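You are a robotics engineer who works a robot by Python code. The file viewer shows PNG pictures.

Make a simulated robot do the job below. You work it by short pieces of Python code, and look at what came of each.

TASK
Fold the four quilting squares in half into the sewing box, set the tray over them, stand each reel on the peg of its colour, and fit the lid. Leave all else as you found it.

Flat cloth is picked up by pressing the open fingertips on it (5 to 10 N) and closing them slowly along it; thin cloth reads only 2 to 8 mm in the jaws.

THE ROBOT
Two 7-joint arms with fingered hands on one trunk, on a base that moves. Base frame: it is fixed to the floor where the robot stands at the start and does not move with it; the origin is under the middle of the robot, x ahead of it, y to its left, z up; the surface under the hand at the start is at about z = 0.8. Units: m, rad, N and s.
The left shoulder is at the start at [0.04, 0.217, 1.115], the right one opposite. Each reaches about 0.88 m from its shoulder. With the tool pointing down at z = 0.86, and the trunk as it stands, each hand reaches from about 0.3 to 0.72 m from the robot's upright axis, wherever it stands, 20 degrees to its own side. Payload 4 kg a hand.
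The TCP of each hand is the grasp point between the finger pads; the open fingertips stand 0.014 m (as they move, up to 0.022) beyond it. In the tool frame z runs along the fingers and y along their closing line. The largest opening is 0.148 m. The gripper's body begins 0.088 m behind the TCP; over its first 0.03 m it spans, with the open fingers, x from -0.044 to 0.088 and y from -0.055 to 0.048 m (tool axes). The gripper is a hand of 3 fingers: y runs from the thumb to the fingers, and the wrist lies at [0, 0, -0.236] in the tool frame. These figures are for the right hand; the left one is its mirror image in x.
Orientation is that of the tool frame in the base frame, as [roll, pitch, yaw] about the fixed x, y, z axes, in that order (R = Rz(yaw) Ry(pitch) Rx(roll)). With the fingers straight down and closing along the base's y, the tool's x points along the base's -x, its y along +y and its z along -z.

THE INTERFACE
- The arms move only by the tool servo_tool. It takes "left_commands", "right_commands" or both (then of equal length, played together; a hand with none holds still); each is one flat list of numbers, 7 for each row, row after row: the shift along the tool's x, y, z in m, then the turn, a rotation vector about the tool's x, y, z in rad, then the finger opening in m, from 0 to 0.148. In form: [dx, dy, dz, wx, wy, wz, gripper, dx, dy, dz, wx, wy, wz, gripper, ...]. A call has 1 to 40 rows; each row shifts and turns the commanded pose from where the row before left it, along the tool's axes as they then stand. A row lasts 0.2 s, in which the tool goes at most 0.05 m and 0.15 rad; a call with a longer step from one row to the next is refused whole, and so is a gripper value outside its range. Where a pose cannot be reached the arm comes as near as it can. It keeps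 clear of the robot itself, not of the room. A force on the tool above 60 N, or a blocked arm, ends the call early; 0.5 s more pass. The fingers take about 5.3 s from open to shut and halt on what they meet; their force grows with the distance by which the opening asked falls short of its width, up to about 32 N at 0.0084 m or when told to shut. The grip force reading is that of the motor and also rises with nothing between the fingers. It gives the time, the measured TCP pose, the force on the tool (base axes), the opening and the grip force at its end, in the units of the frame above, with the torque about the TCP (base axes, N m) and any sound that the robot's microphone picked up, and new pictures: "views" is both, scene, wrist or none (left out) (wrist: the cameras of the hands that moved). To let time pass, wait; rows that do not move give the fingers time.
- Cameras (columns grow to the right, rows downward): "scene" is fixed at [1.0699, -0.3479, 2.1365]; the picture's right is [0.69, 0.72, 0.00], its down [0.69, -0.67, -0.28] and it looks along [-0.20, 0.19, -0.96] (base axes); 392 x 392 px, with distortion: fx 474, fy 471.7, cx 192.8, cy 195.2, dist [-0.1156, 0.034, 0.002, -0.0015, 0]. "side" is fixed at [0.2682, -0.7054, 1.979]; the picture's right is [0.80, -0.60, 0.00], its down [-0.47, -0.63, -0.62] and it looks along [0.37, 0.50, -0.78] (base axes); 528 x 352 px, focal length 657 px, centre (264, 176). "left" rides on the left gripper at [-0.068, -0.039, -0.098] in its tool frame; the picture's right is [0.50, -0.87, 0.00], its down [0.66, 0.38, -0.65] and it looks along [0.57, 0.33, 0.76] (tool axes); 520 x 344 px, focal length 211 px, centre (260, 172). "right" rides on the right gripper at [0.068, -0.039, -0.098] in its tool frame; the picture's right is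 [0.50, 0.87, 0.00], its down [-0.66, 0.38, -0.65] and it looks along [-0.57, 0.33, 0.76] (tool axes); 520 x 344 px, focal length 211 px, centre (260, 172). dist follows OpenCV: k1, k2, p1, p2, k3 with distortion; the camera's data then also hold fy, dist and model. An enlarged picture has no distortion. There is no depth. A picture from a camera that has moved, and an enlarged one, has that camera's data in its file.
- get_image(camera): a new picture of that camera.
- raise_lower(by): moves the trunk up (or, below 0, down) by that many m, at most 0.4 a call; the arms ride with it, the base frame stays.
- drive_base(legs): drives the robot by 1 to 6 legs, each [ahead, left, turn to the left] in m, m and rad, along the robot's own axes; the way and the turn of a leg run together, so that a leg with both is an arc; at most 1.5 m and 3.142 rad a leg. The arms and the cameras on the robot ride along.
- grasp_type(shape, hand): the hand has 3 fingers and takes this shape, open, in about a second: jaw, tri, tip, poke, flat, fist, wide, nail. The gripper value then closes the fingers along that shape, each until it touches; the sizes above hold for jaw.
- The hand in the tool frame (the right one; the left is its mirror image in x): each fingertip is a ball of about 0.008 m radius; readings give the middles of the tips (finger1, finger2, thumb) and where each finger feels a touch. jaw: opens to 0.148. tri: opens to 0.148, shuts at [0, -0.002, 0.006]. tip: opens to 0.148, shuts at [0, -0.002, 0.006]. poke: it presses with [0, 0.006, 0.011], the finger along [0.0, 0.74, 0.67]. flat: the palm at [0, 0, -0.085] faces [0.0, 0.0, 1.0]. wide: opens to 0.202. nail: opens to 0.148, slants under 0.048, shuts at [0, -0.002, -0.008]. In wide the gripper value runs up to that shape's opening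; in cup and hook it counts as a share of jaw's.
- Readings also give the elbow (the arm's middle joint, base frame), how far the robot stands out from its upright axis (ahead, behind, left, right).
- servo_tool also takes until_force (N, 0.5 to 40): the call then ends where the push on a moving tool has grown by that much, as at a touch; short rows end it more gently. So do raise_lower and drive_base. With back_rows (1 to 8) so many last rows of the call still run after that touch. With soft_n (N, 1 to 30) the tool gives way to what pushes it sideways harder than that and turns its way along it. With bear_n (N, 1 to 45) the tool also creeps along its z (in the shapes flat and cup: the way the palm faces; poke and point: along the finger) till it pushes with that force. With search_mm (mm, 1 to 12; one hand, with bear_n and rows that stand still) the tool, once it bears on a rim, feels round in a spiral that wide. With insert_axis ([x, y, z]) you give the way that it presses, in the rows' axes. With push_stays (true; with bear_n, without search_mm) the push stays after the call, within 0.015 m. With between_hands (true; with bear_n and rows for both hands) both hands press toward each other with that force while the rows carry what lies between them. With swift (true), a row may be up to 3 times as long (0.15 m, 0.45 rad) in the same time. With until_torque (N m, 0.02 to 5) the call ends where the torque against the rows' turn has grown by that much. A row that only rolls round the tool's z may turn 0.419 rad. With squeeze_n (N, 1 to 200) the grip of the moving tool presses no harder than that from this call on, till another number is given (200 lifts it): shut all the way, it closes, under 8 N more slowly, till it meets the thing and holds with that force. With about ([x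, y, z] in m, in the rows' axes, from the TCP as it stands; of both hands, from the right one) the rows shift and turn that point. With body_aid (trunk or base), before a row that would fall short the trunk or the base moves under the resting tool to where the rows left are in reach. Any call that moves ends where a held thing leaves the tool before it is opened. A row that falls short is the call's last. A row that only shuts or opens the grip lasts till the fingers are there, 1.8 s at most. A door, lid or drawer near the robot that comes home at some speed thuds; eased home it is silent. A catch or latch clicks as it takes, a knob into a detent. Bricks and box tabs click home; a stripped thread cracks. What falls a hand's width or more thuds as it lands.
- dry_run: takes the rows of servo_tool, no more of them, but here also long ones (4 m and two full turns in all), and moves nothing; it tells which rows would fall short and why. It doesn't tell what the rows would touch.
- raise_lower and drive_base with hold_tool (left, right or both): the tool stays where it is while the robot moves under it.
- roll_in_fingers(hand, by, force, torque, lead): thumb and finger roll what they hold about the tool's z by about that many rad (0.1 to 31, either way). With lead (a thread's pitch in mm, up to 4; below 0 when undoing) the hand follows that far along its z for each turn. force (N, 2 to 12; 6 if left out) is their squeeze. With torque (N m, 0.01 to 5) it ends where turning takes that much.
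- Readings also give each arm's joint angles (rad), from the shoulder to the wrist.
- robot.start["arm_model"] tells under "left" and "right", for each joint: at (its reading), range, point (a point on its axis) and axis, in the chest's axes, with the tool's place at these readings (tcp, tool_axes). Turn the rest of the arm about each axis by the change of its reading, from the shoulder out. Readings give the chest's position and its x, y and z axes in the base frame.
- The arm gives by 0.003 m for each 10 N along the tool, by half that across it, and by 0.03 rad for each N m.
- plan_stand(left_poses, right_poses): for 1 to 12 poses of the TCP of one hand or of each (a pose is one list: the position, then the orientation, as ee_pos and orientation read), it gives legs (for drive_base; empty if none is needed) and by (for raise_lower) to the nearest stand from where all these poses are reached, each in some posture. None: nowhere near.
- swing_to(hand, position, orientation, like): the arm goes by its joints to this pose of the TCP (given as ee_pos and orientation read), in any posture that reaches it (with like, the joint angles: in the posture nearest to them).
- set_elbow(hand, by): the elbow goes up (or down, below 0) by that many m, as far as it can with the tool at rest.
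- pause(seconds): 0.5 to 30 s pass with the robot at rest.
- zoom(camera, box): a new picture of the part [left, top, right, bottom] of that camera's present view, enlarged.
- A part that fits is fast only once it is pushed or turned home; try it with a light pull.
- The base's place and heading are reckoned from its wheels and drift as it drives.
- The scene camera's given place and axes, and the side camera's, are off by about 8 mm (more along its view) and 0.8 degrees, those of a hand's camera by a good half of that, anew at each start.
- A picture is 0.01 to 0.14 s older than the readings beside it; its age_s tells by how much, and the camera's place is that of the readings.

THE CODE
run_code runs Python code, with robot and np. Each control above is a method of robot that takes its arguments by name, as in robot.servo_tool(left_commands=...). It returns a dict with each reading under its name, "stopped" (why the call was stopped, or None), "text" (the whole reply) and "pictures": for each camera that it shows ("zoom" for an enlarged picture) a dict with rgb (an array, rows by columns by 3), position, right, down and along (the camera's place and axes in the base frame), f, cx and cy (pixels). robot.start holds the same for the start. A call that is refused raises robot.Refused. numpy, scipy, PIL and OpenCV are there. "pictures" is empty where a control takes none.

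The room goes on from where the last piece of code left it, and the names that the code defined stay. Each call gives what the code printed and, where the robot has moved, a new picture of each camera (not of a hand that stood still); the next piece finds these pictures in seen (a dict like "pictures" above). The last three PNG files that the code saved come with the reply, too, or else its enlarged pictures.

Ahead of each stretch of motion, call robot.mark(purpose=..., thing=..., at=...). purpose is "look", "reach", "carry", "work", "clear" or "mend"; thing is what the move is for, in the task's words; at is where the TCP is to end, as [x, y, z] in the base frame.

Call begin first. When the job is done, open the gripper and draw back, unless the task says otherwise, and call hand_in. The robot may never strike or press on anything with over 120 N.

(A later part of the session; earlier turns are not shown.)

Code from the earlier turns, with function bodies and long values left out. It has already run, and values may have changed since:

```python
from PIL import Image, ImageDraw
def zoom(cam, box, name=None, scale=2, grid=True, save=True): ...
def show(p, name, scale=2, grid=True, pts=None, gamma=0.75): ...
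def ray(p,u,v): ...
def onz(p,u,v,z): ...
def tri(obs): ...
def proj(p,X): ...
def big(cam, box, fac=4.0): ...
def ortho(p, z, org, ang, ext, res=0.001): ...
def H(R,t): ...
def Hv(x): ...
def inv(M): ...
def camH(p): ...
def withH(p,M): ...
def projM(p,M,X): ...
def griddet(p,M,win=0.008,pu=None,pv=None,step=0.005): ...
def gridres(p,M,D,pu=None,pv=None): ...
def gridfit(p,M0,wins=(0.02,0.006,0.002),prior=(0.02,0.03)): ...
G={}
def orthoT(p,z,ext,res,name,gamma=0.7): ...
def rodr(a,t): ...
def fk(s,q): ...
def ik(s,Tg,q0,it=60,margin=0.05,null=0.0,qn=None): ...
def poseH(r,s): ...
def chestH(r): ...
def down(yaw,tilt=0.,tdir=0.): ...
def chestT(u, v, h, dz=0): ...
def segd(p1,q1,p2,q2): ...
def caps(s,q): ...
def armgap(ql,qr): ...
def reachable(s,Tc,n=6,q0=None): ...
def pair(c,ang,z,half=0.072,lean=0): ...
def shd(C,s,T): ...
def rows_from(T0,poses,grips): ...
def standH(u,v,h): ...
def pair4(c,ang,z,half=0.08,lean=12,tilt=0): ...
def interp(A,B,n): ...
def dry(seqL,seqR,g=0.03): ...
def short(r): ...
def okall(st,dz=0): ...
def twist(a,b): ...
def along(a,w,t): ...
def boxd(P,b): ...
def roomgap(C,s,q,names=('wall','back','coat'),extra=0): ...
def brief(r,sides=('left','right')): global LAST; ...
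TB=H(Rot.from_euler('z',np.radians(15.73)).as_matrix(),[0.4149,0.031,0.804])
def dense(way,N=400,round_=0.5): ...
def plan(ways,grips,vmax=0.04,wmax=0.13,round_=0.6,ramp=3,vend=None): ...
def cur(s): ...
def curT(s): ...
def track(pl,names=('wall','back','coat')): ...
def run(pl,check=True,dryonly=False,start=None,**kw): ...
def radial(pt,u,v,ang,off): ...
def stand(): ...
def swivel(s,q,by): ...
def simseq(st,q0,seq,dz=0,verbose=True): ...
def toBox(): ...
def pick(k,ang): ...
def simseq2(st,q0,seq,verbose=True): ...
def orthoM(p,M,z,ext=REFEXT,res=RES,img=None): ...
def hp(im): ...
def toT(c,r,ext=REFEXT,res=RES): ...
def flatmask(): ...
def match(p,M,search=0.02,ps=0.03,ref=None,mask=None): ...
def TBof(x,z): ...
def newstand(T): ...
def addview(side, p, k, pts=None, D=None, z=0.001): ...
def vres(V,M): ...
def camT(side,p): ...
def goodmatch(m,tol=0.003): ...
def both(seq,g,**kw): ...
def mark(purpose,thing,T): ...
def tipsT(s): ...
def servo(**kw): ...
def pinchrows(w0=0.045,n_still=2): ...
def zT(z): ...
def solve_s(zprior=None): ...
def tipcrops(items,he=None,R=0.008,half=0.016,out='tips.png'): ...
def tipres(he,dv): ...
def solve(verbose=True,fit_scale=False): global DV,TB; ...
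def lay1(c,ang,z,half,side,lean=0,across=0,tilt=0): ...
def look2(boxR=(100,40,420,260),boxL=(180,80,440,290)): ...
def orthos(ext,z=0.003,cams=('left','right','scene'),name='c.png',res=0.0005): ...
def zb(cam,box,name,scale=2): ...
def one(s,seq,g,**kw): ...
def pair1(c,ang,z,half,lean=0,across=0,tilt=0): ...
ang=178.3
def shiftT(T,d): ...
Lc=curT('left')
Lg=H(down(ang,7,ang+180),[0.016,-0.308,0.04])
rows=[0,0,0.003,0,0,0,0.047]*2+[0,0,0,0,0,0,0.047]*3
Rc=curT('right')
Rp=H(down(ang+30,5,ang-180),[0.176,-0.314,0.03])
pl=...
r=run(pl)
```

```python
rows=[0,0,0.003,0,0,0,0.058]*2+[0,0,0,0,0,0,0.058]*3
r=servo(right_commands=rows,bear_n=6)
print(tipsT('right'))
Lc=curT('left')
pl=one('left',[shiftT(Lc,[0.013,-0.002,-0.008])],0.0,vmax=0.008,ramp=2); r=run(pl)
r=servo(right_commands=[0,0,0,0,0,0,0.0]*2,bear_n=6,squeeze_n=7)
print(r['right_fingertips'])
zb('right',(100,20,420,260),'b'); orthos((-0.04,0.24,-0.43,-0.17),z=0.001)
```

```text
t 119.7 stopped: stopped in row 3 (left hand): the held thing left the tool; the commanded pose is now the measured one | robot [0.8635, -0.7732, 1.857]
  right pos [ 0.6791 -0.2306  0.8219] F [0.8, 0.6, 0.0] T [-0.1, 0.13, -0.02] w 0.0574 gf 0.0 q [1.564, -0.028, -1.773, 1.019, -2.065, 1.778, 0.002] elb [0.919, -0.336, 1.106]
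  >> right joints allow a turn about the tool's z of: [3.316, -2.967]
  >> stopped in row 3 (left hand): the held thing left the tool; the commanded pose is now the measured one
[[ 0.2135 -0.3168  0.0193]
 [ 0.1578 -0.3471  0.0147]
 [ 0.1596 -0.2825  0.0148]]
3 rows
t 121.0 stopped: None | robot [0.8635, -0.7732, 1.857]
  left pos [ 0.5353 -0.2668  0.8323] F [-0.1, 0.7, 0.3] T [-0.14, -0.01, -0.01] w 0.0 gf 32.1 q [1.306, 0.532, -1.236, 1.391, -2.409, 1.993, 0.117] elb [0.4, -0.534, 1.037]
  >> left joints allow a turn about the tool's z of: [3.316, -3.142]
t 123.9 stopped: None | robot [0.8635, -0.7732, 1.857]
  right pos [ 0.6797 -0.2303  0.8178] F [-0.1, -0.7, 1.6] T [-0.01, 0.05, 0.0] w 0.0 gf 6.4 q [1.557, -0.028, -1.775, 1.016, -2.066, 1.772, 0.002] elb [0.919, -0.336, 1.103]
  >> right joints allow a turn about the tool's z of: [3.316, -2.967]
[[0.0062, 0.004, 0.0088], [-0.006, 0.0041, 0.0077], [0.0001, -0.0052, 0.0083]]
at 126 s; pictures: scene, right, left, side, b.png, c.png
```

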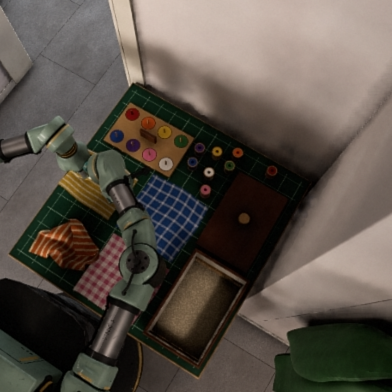

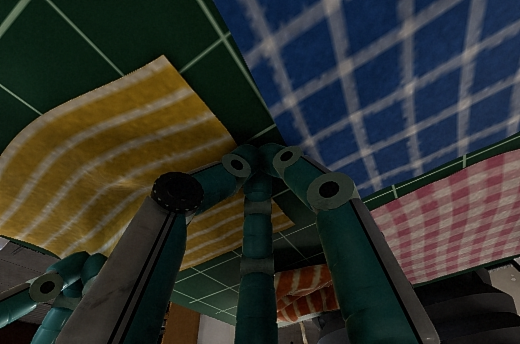

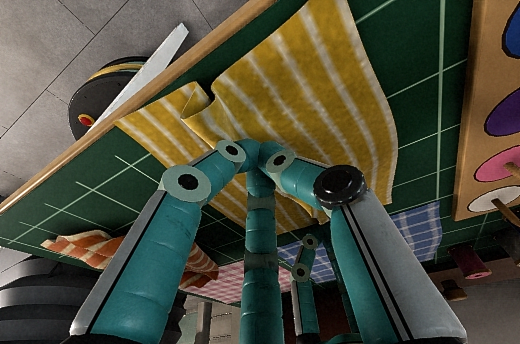

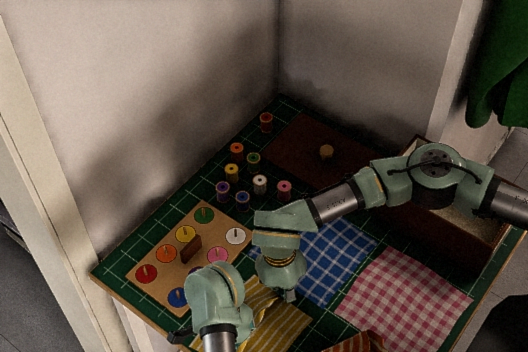

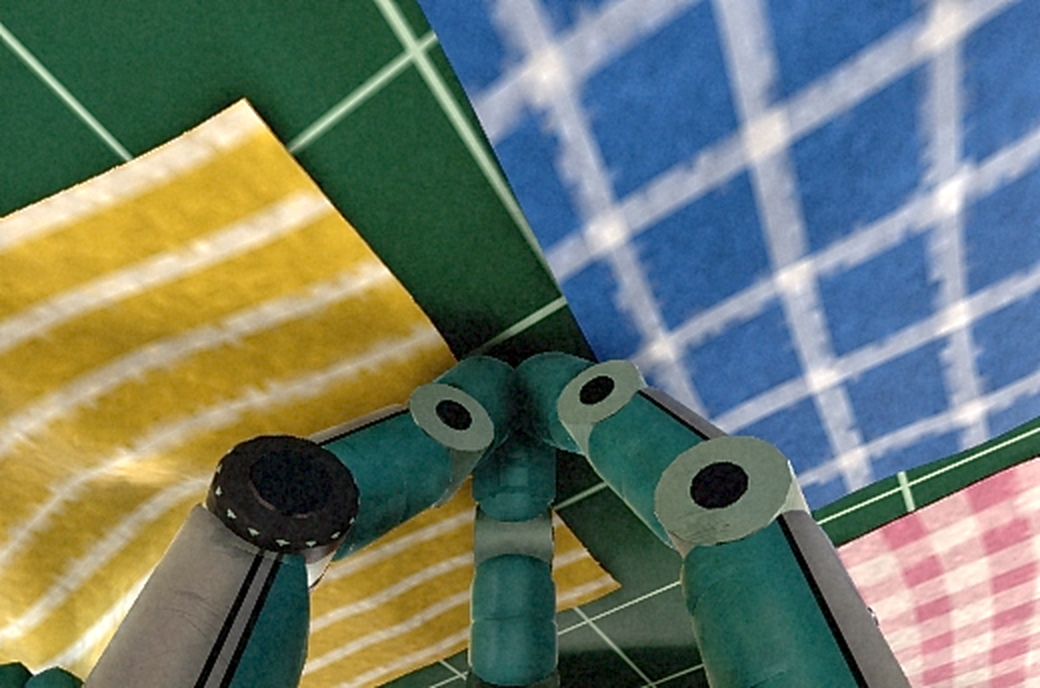

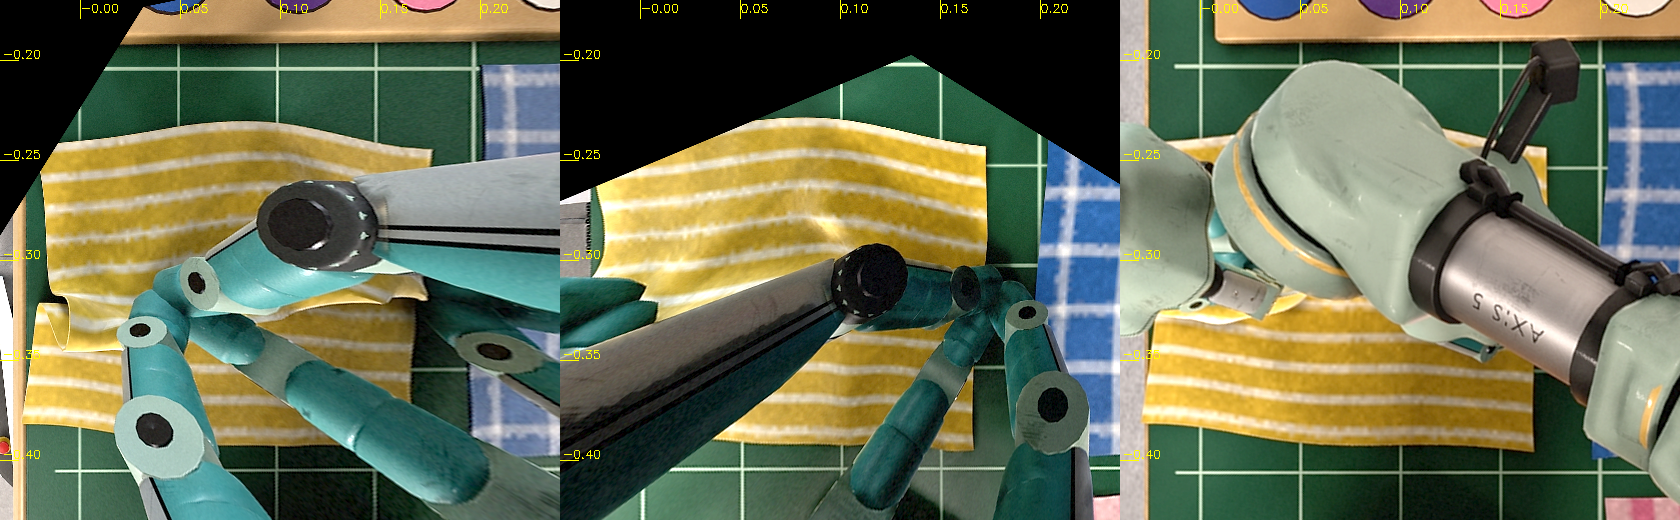

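```python
Lc,Rc=curT('left'),curT('right')
seq=[(shiftT(Lc,[0,0,0.02]),shiftT(Rc,[0,0,0.032])),(H(down(ang),[0.015,-0.322,0.06]),H(down(ang),[0.14,-0.322,0.06]))]
mark('mend','yellow quilting square',seq[-1][1])
ways={'left':[cur('left')]+[TB@x[0] for x in seq],'right':[cur('right')]+[TB@x[1] for x in seq]}
pl=plan(ways,{'left':[0,0.02,0.045],'right':[0,0.0,0.045]},vmax=0.012,wmax=0.07,ramp=2,round_=0.4)
r=run(pl,squeeze_n=200)
orthos((-0.04,0.24,-0.43,-0.17),z=0.001); zb('right',(100,20,420,260),'b'); zb('left',(100,20,420,260),'a')
```

```text
11 rows
t 128.7 stopped: None | robot [0.8635, -0.7732, 1.857]
  left pos [ 0.5262 -0.2825  0.8597] F [-0.1, 0.1, -0.6] T [-0.02, -0.02, -0.01] w 0.0449 gf 0.1 q [1.407, 0.545, -1.335, 1.468, -2.45, 2.101, 0.143] elb [0.395, -0.531, 1.067]
  right pos [ 0.6455 -0.2467  0.8596] F [0.4, 0.0, 0.4] T [0.02, 0.06, 0.0] w 0.0454 gf 0.1 q [1.587, -0.045, -1.663, 1.037, -2.08, 1.808, 0.543] elb [0.913, -0.338, 1.117]
  >> left joints allow a turn about the tool's z of: [3.316, -3.142]
  >> right joints allow a turn about the tool's z of: [2.793, -3.491]
at 129 s; pictures: scene, right, left, side, c.png, b.png, a.png
```

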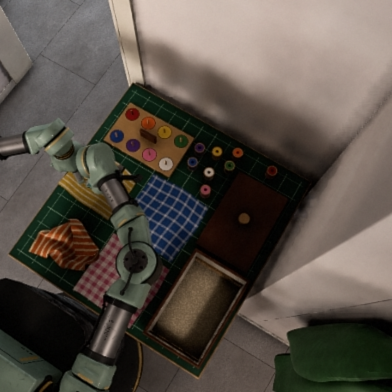

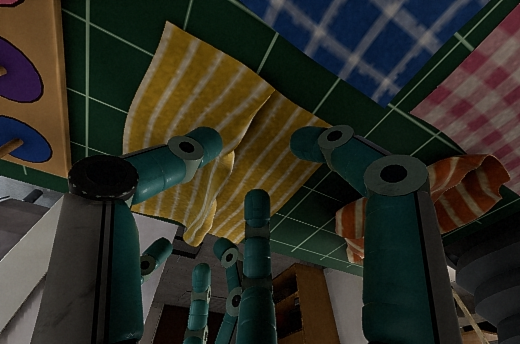

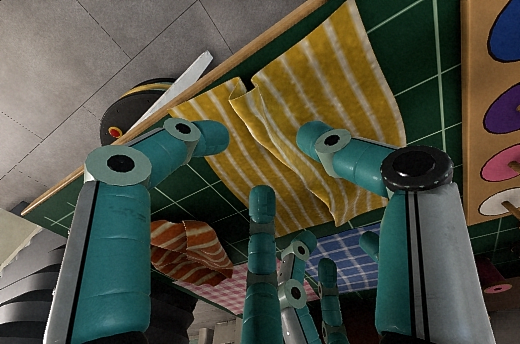

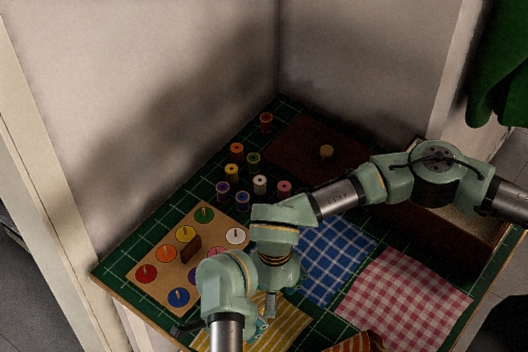

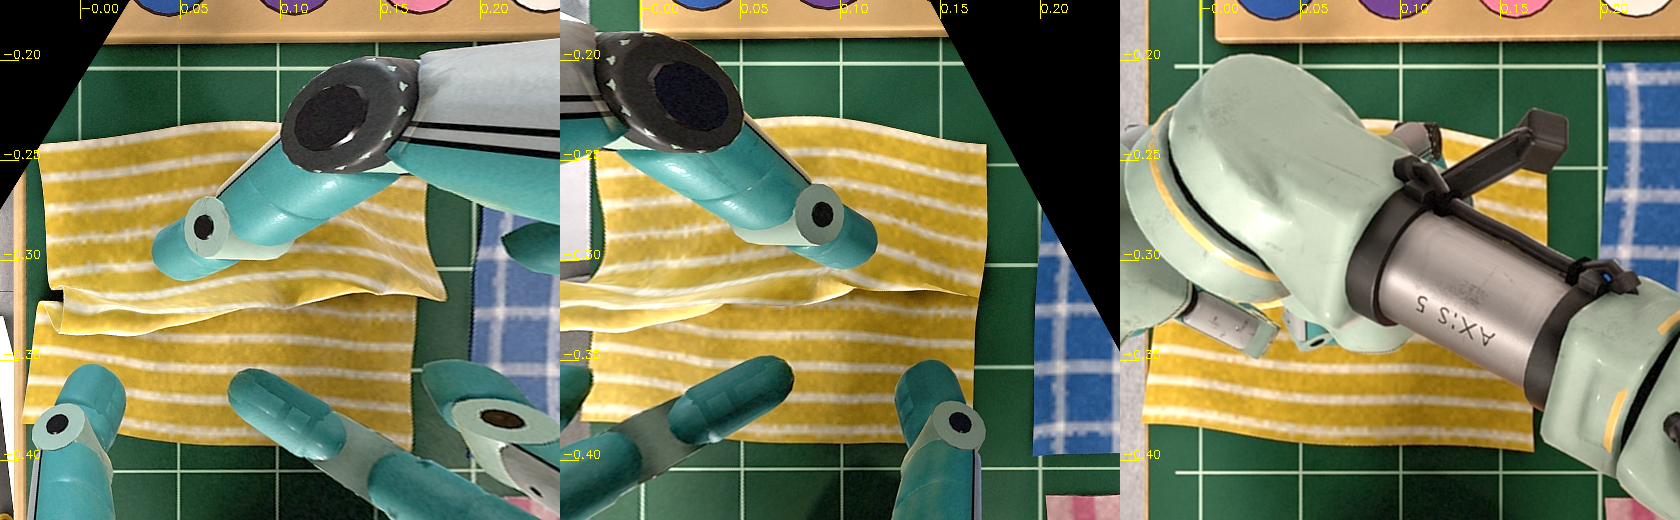

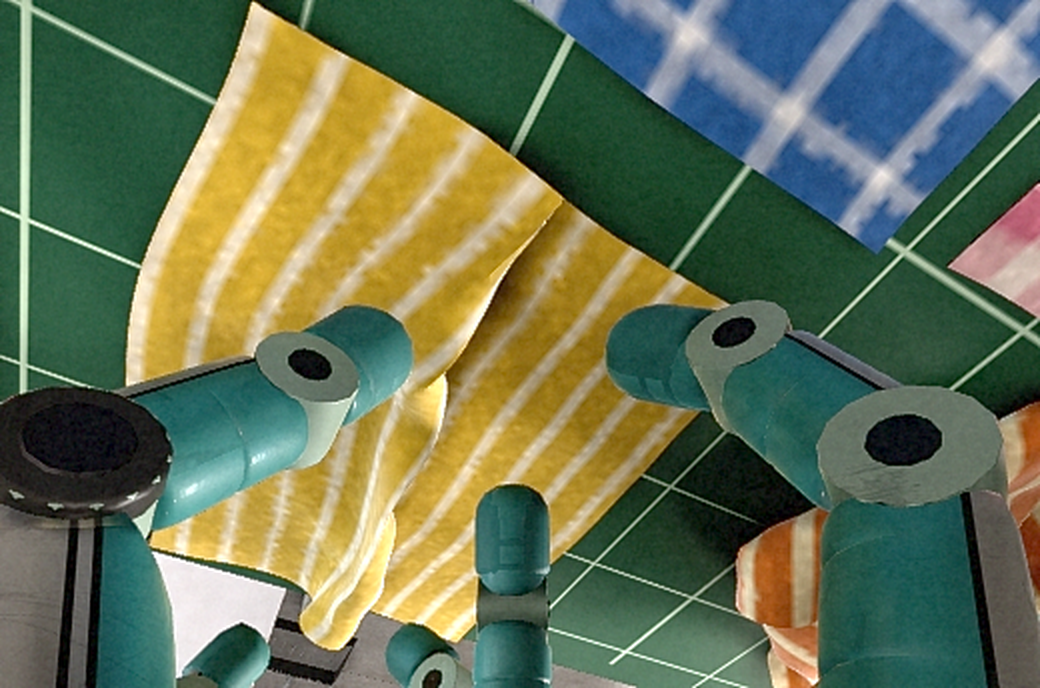

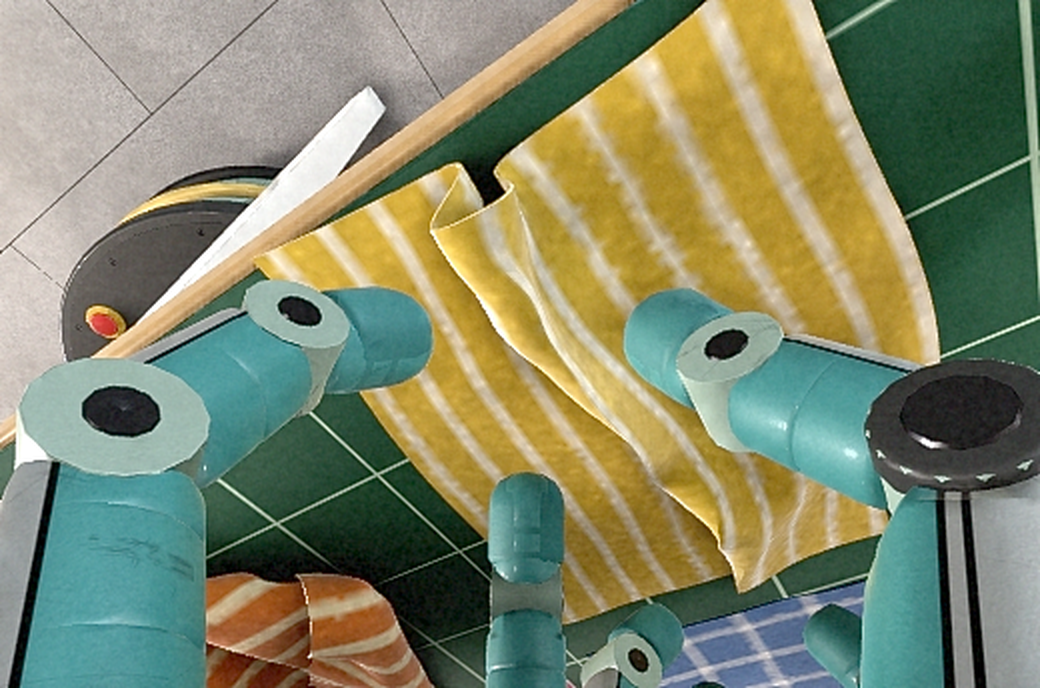

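```python
def must(r):
    if r['stopped']: raise RuntimeError(r['stopped'])
    return r
Lp=H(down(ang),[0.013,-0.319-0.0085,0.0175])
mark('mend','yellow quilting square',Lp)
pl=one('left',[shiftT(Lp,[0,0,0.02]),Lp],0.052,vmax=0.012,ramp=2); must(run(pl))
rows=[]
for w in (0.046,0.04,0.034,0.028,0.022,0.016): rows+=[0,-0.001,0,0,0,0,w]
rows+=[0,0,0,0,0,0,0.0]*2
r=servo(left_commands=rows)
print(r['left_fingertips'],curT('left')[:3,3])
zb('left',(140,40,400,230),'a'); zb('right',(100,60,360,300),'b')
```

```text
5 rows
t 130.2 stopped: None | robot [0.8635, -0.7732, 1.857]
  left pos [ 0.5252 -0.2875  0.8176] F [0.1, 0.7, 0.0] T [-0.13, 0.02, 0.01] w 0.052 gf 0.0 q [1.323, 0.552, -1.335, 1.475, -2.471, 2.026, 0.178] elb [0.395, -0.538, 1.041]
  >> left joints allow a turn about the tool's z of: [3.316, -2.967]
t 133.3 stopped: None | robot [0.8635, -0.7732, 1.857]
  left pos [ 0.5236 -0.282   0.8176] F [-0.3, 0.1, 0.8] T [-0.09, -0.05, 0.01] w 0.0 gf 32.4 q [1.326, 0.541, -1.335, 1.443, -2.468, 2.021, 0.171] elb [0.398, -0.535, 1.042]
  >> left joints allow a turn about the tool's z of: [3.316, -2.967]
[[-0.0008, 0.0084, 0.0051], [0.0081, 0.0049, 0.0068], [-0.0003, -0.0071, 0.0069]] [ 0.0129 -0.3212  0.0176]
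at 134 s; pictures: scene, left, side, a.png, b.png
```

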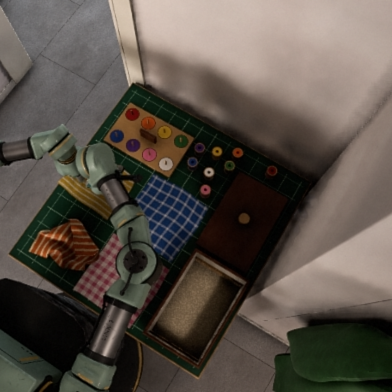

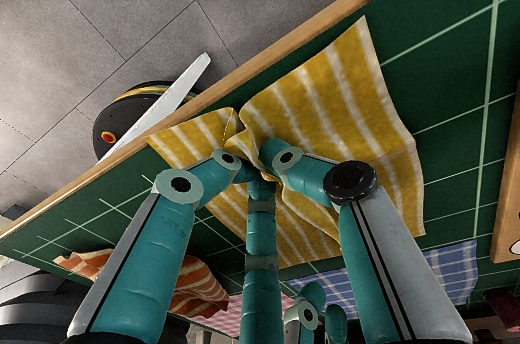

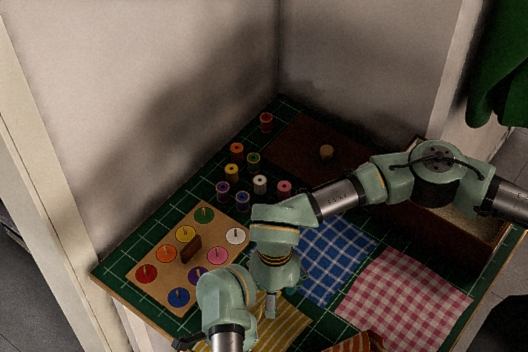

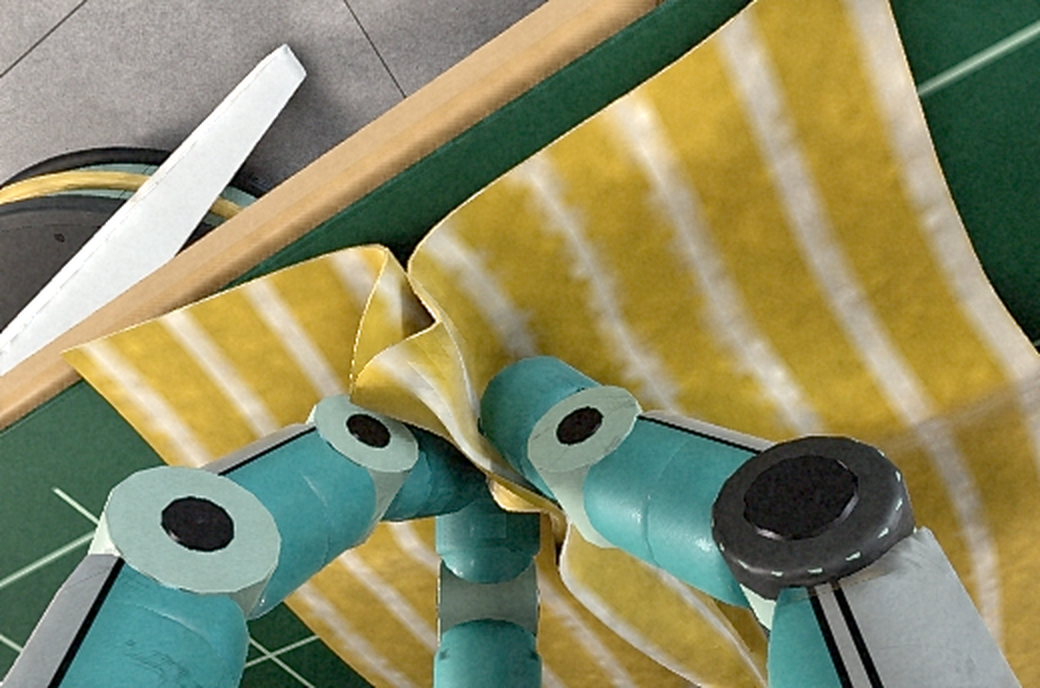

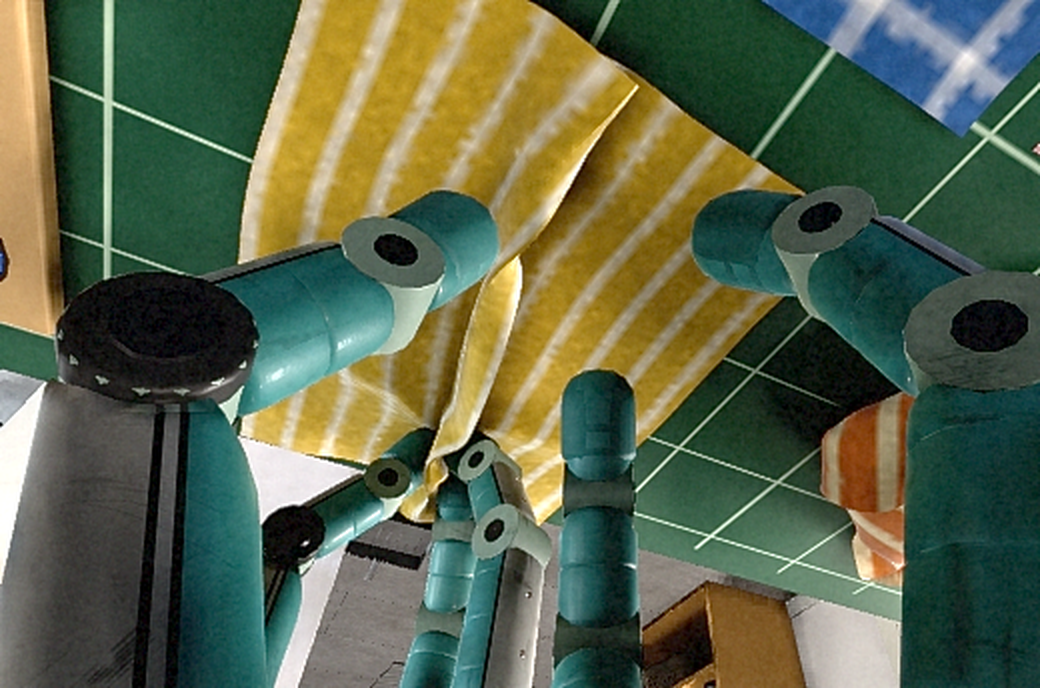

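```python
Lg=H(down(ang,5,ang+180),[0.013,-0.319,0.063])
pl=one('left',[Lg],0.0,vmax=0.015,ramp=2); must(run(pl))
zb('left',(100,20,440,260),'a'); zb('right',(100,40,400,290),'b'); orthos((-0.04,0.24,-0.43,-0.17),z=0.001)
```

```text
5 rows
t 135.5 stopped: None | robot [0.8635, -0.7732, 1.857]
  left pos [ 0.5236 -0.2801  0.8623] F [-0.5, 0.6, -0.9] T [-0.1, -0.11, 0.0] w 0.0 gf 31.1 q [1.382, 0.576, -1.286, 1.457, -2.389, 2.049, 0.129] elb [0.387, -0.54, 1.062]
  >> left joints allow a turn about the tool's z of: [3.316, -3.142]
at 138 s; pictures: scene, left, side, a.png, b.png, c.png
```

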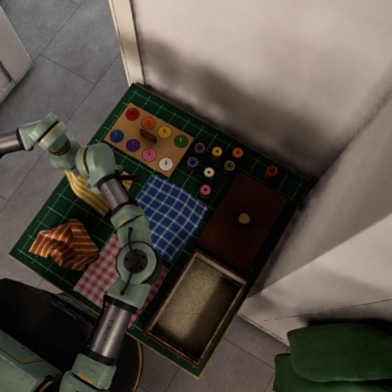

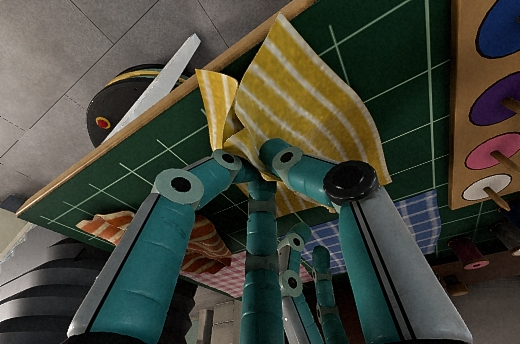

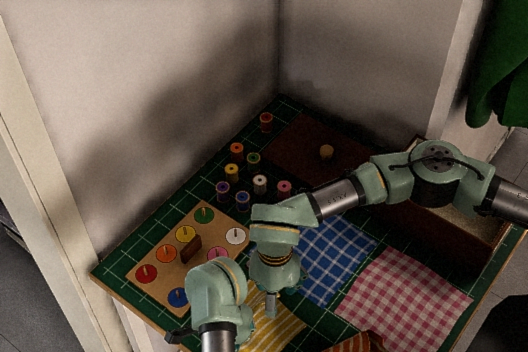

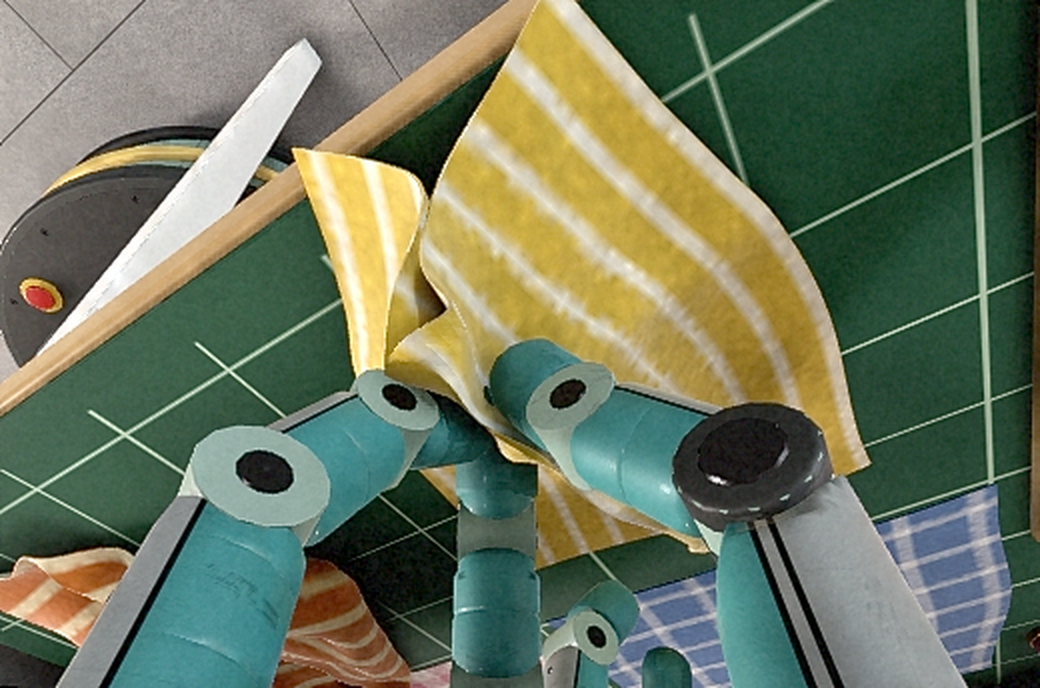

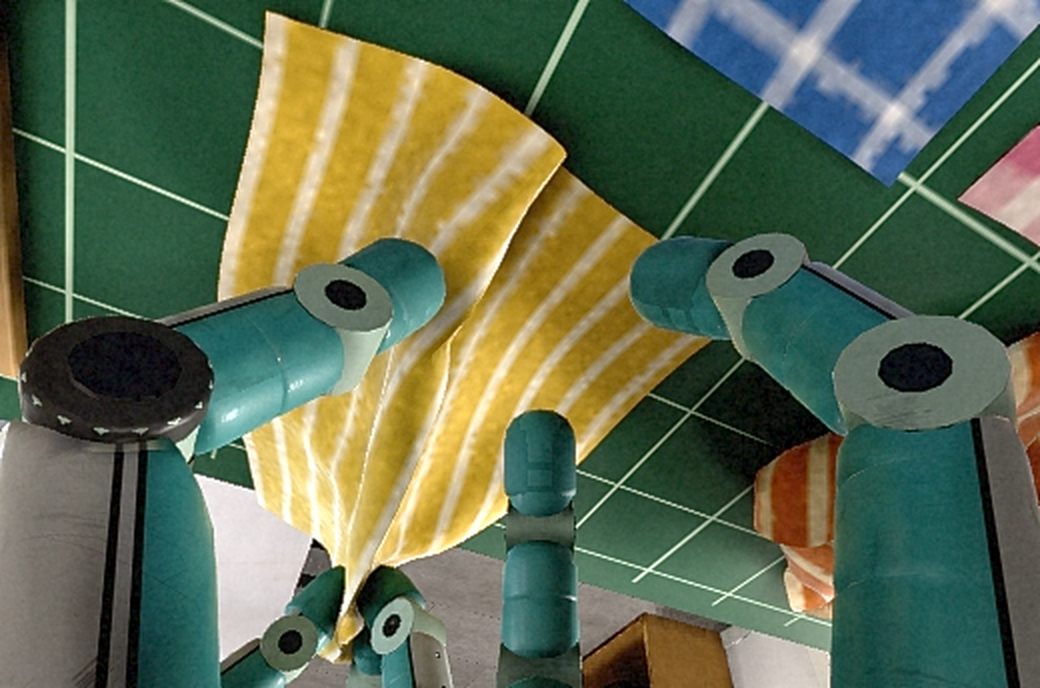

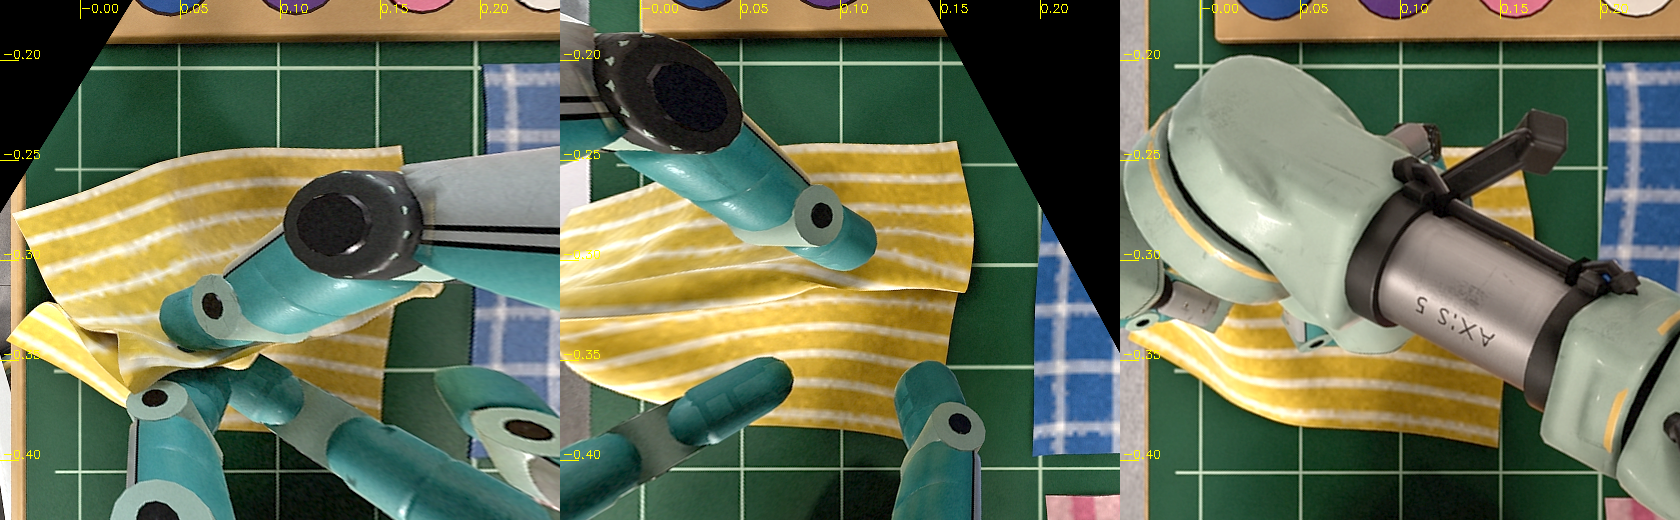

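```python
Lg=H(down(ang,18,ang+180),[0.02,-0.308,0.105])
pl=one('left',[Lg],0.0,vmax=0.015,wmax=0.06,ramp=2); must(run(pl))
zb('left',(100,20,440,260),'a'); zb('right',(100,40,400,330),'b'); orthos((-0.04,0.24,-0.43,-0.17),z=0.001)
```

```text
5 rows
t 142.1 stopped: None | robot [0.8635, -0.7732, 1.857]
  left pos [ 0.5265 -0.2671  0.9062] F [0.2, -0.3, -0.7] T [0.07, 0.01, 0.06] w 0.0 gf 31.6 q [1.358, 0.604, -1.105, 1.377, -2.258, 2.039, 0.024] elb [0.379, -0.549, 1.061]
  >> left joints allow a turn about the tool's z of: [3.142, -3.316]
at 144 s; pictures: scene, left, side, a.png, b.png, c.png
```

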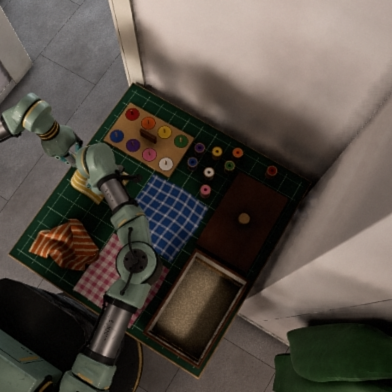

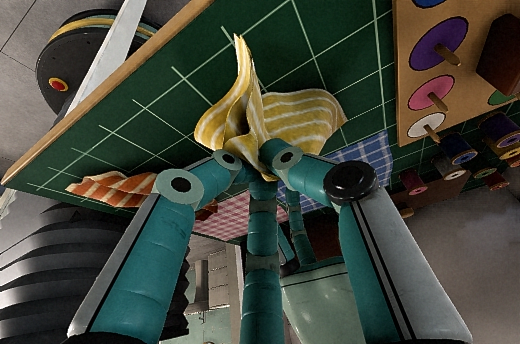

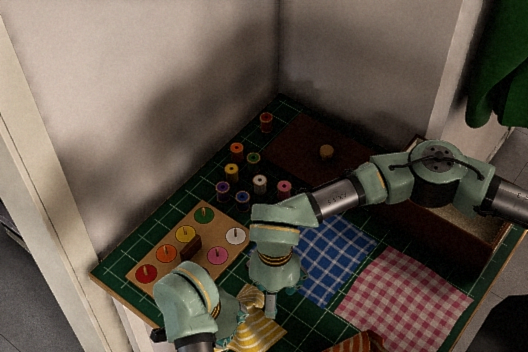

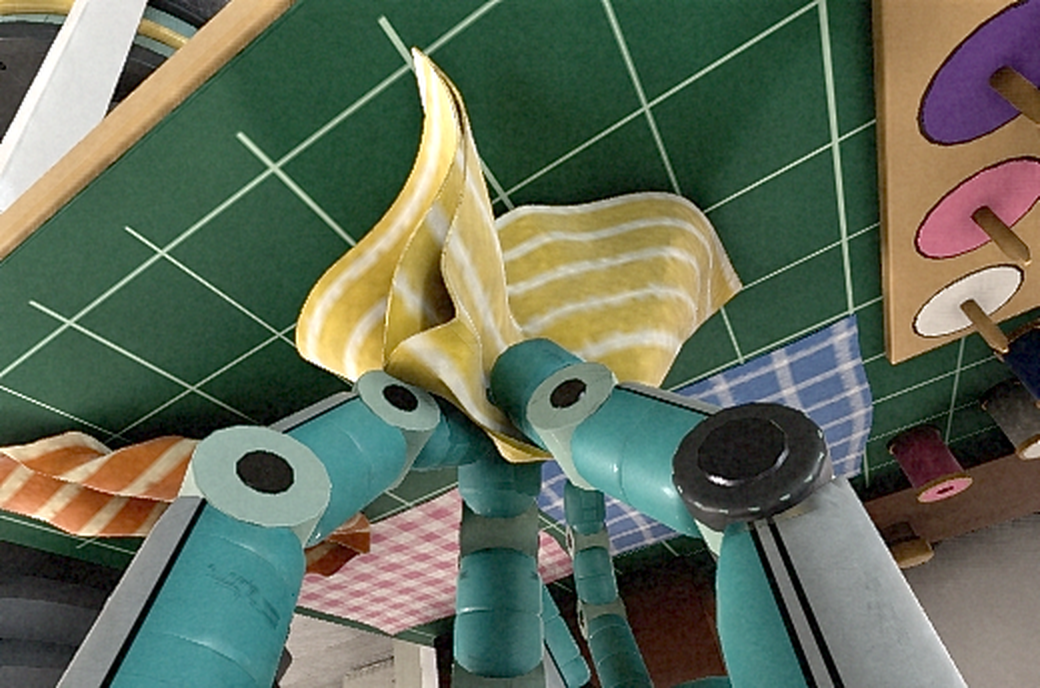

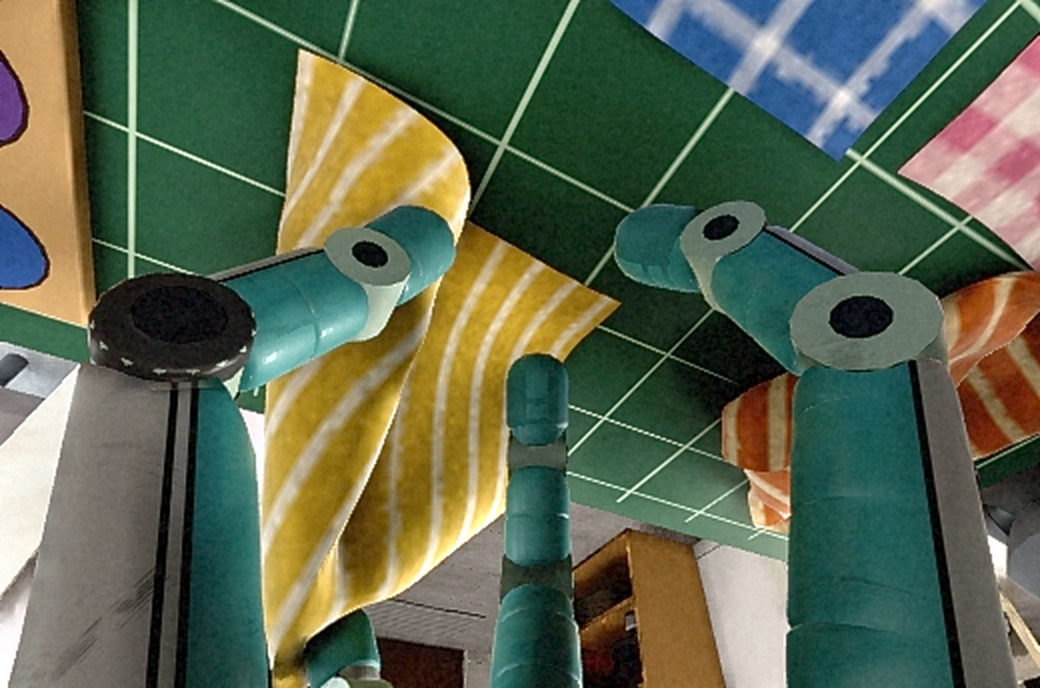

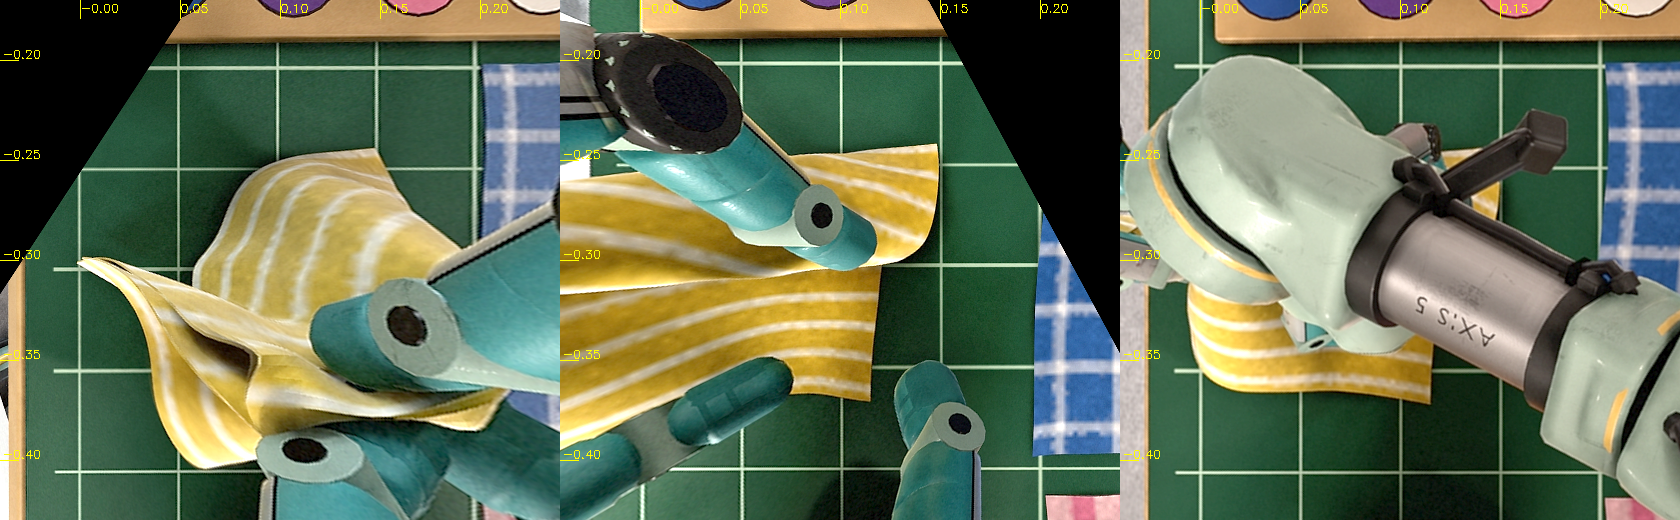

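```python
pS=zb('side',(205,272,325,352),'a'); pR=zb('right',(130,40,330,250),'b')
def epi(pa,Ma,uv,pb,Mb,zs):
    q=withH(pa,Ma); X=np.array([onz(q,*uv,z) for z in zs]); return X,projM(pb,Mb,X)*2
pL=zb('left',(230,80,400,230),'c')
```

```text
at 147 s; pictures: a.png, b.png, c.png
```

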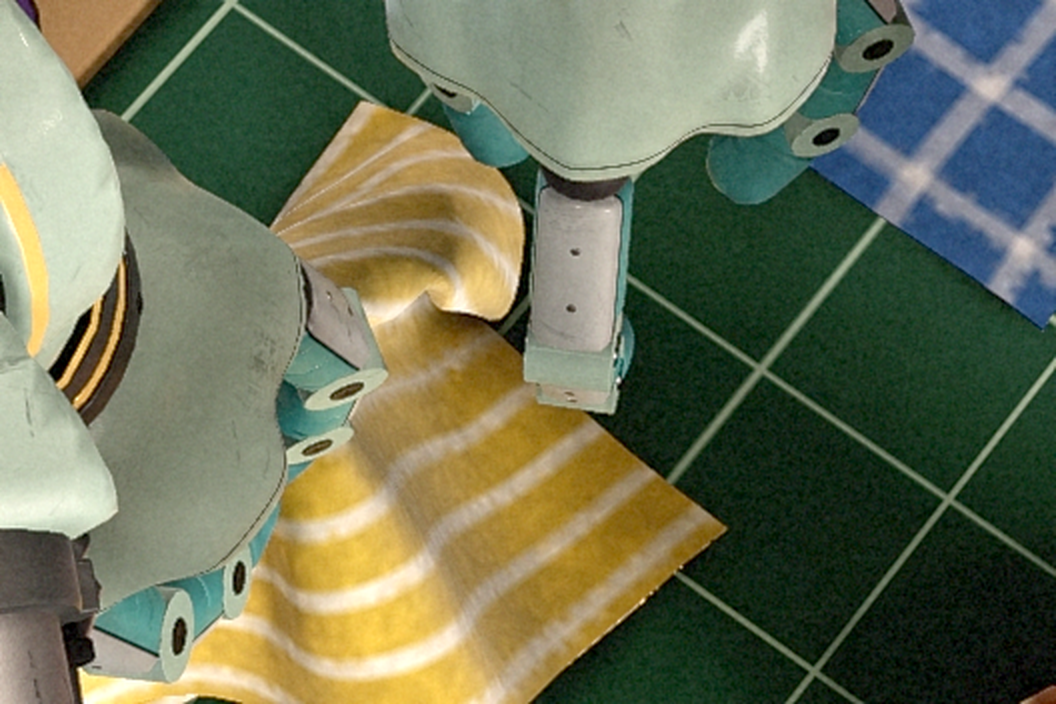

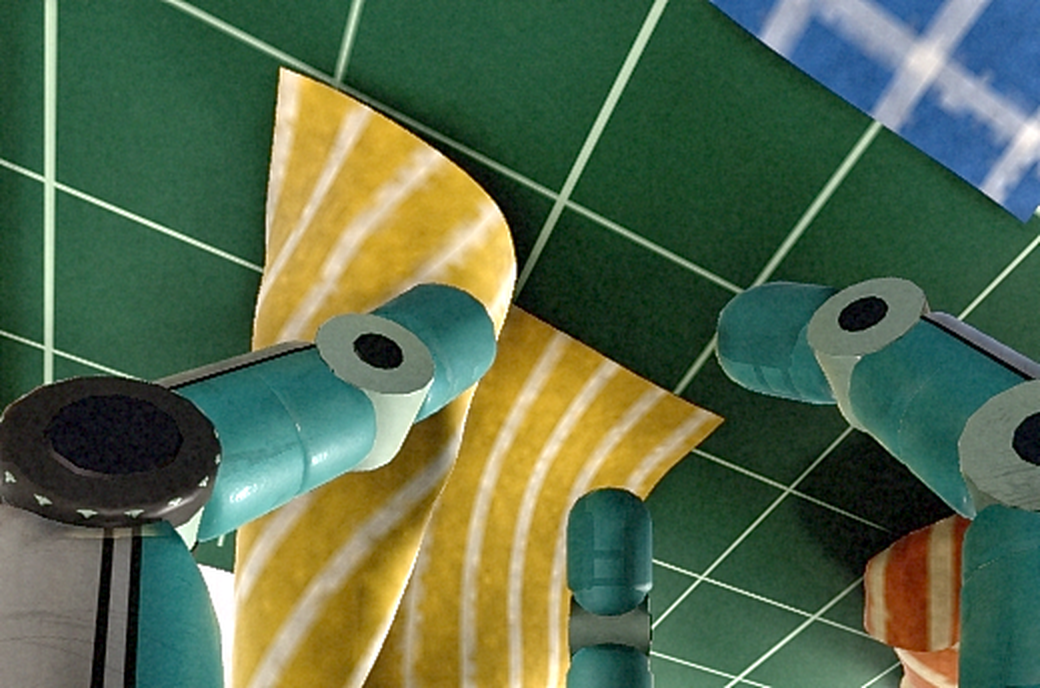

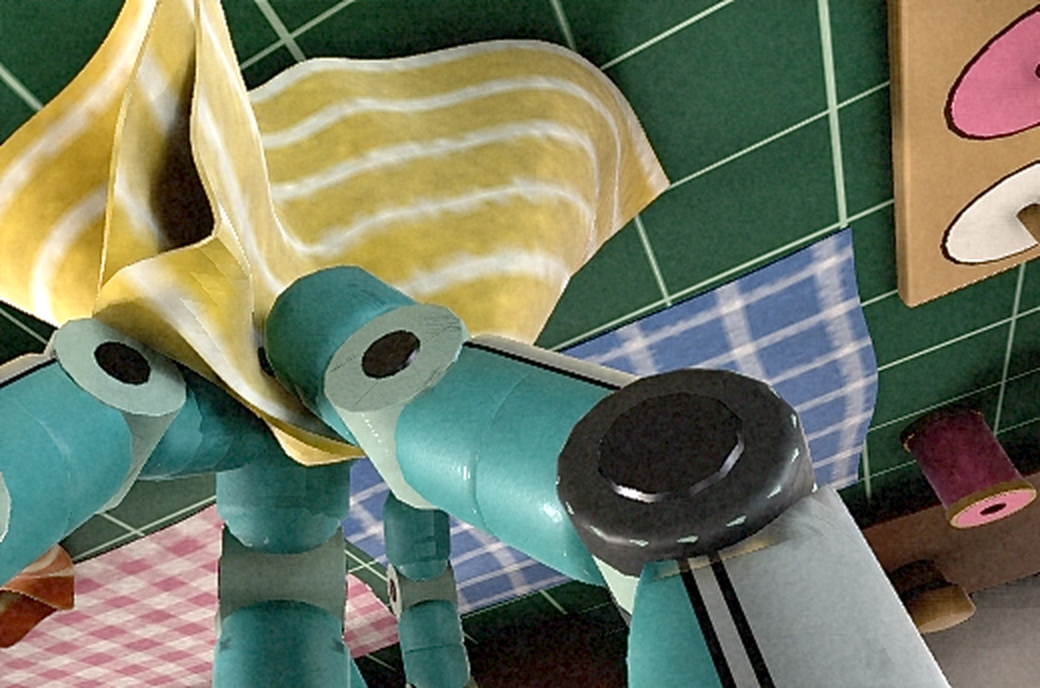

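```python
qS=withH(pS,G['side'][0]); qR=withH(pR,camT('right',pR))
for n,a,b in [('farcorner',(362,101),(281,68)),('#2',(425,122),(366,107)),('#3',(470,153),(440,152)),('#4',(510,195),(503,212)),('nearcorner',(726,529),(723,420)),('n2',(657,470),(672,392)),('n3',(598,425),(618,360))]:
    print(n,*tri([(qS,a[0]/2,a[1]/2),(qR,b[0]/2,b[1]/2)]))
# epipolar lines of the nose silhouette, drawn in the side view
im=Image.open('a.png').convert('RGB'); d=ImageDraw.Draw(im)
for uv,col in [((515,265),'red'),((505,325),'blue'),((470,405),'magenta'),((447,475),'cyan'),((410,570),'white')]:
    zs=np.arange(0,0.081,0.01); X=np.array([onz(qR,uv[0]/2,uv[1]/2,z) for z in zs]); P=projM(pS,G['side'][0],X)*2
    d.line([tuple(p) for p in P],fill=col)
    for p,z in zip(P,zs): d.text(tuple(p),f'{z*100:.0f}',fill=col)
    print(col,X[[1,3,5]].round(3).tolist())
im.save('a2.png')
```

```text
farcorner [ 0.1484 -0.2427  0.0009] [0.0008, 0.0008]
#2 [ 0.151  -0.2597  0.0055] [0.0002, 0.0002]
#3 [ 0.1502 -0.2747  0.008 ] [0.0009, 0.0009]
#4 [ 0.146  -0.2901  0.012 ] [0.0015, 0.0015]
nearcorner [ 0.1146 -0.3713  0.0004] [0.0006, 0.0006]
n2 [ 0.1165 -0.352   0.0016] [0.0002, 0.0002]
n3 [ 0.1177 -0.3347 -0.0002] [0.0, 0.0]
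red [[0.136, -0.299, 0.01], [0.146, -0.297, 0.03], [0.157, -0.295, 0.05]]
blue [[0.12, -0.303, 0.01], [0.133, -0.3, 0.03], [0.145, -0.298, 0.05]]
magenta [[0.093, -0.304, 0.01], [0.109, -0.301, 0.03], [0.126, -0.298, 0.05]]
cyan [[0.066, -0.307, 0.01], [0.086, -0.304, 0.03], [0.106, -0.301, 0.05]]
white [[0.018, -0.311, 0.01], [0.045, -0.307, 0.03], [0.072, -0.304, 0.05]]
at 147 s; pictures: a2.png
```

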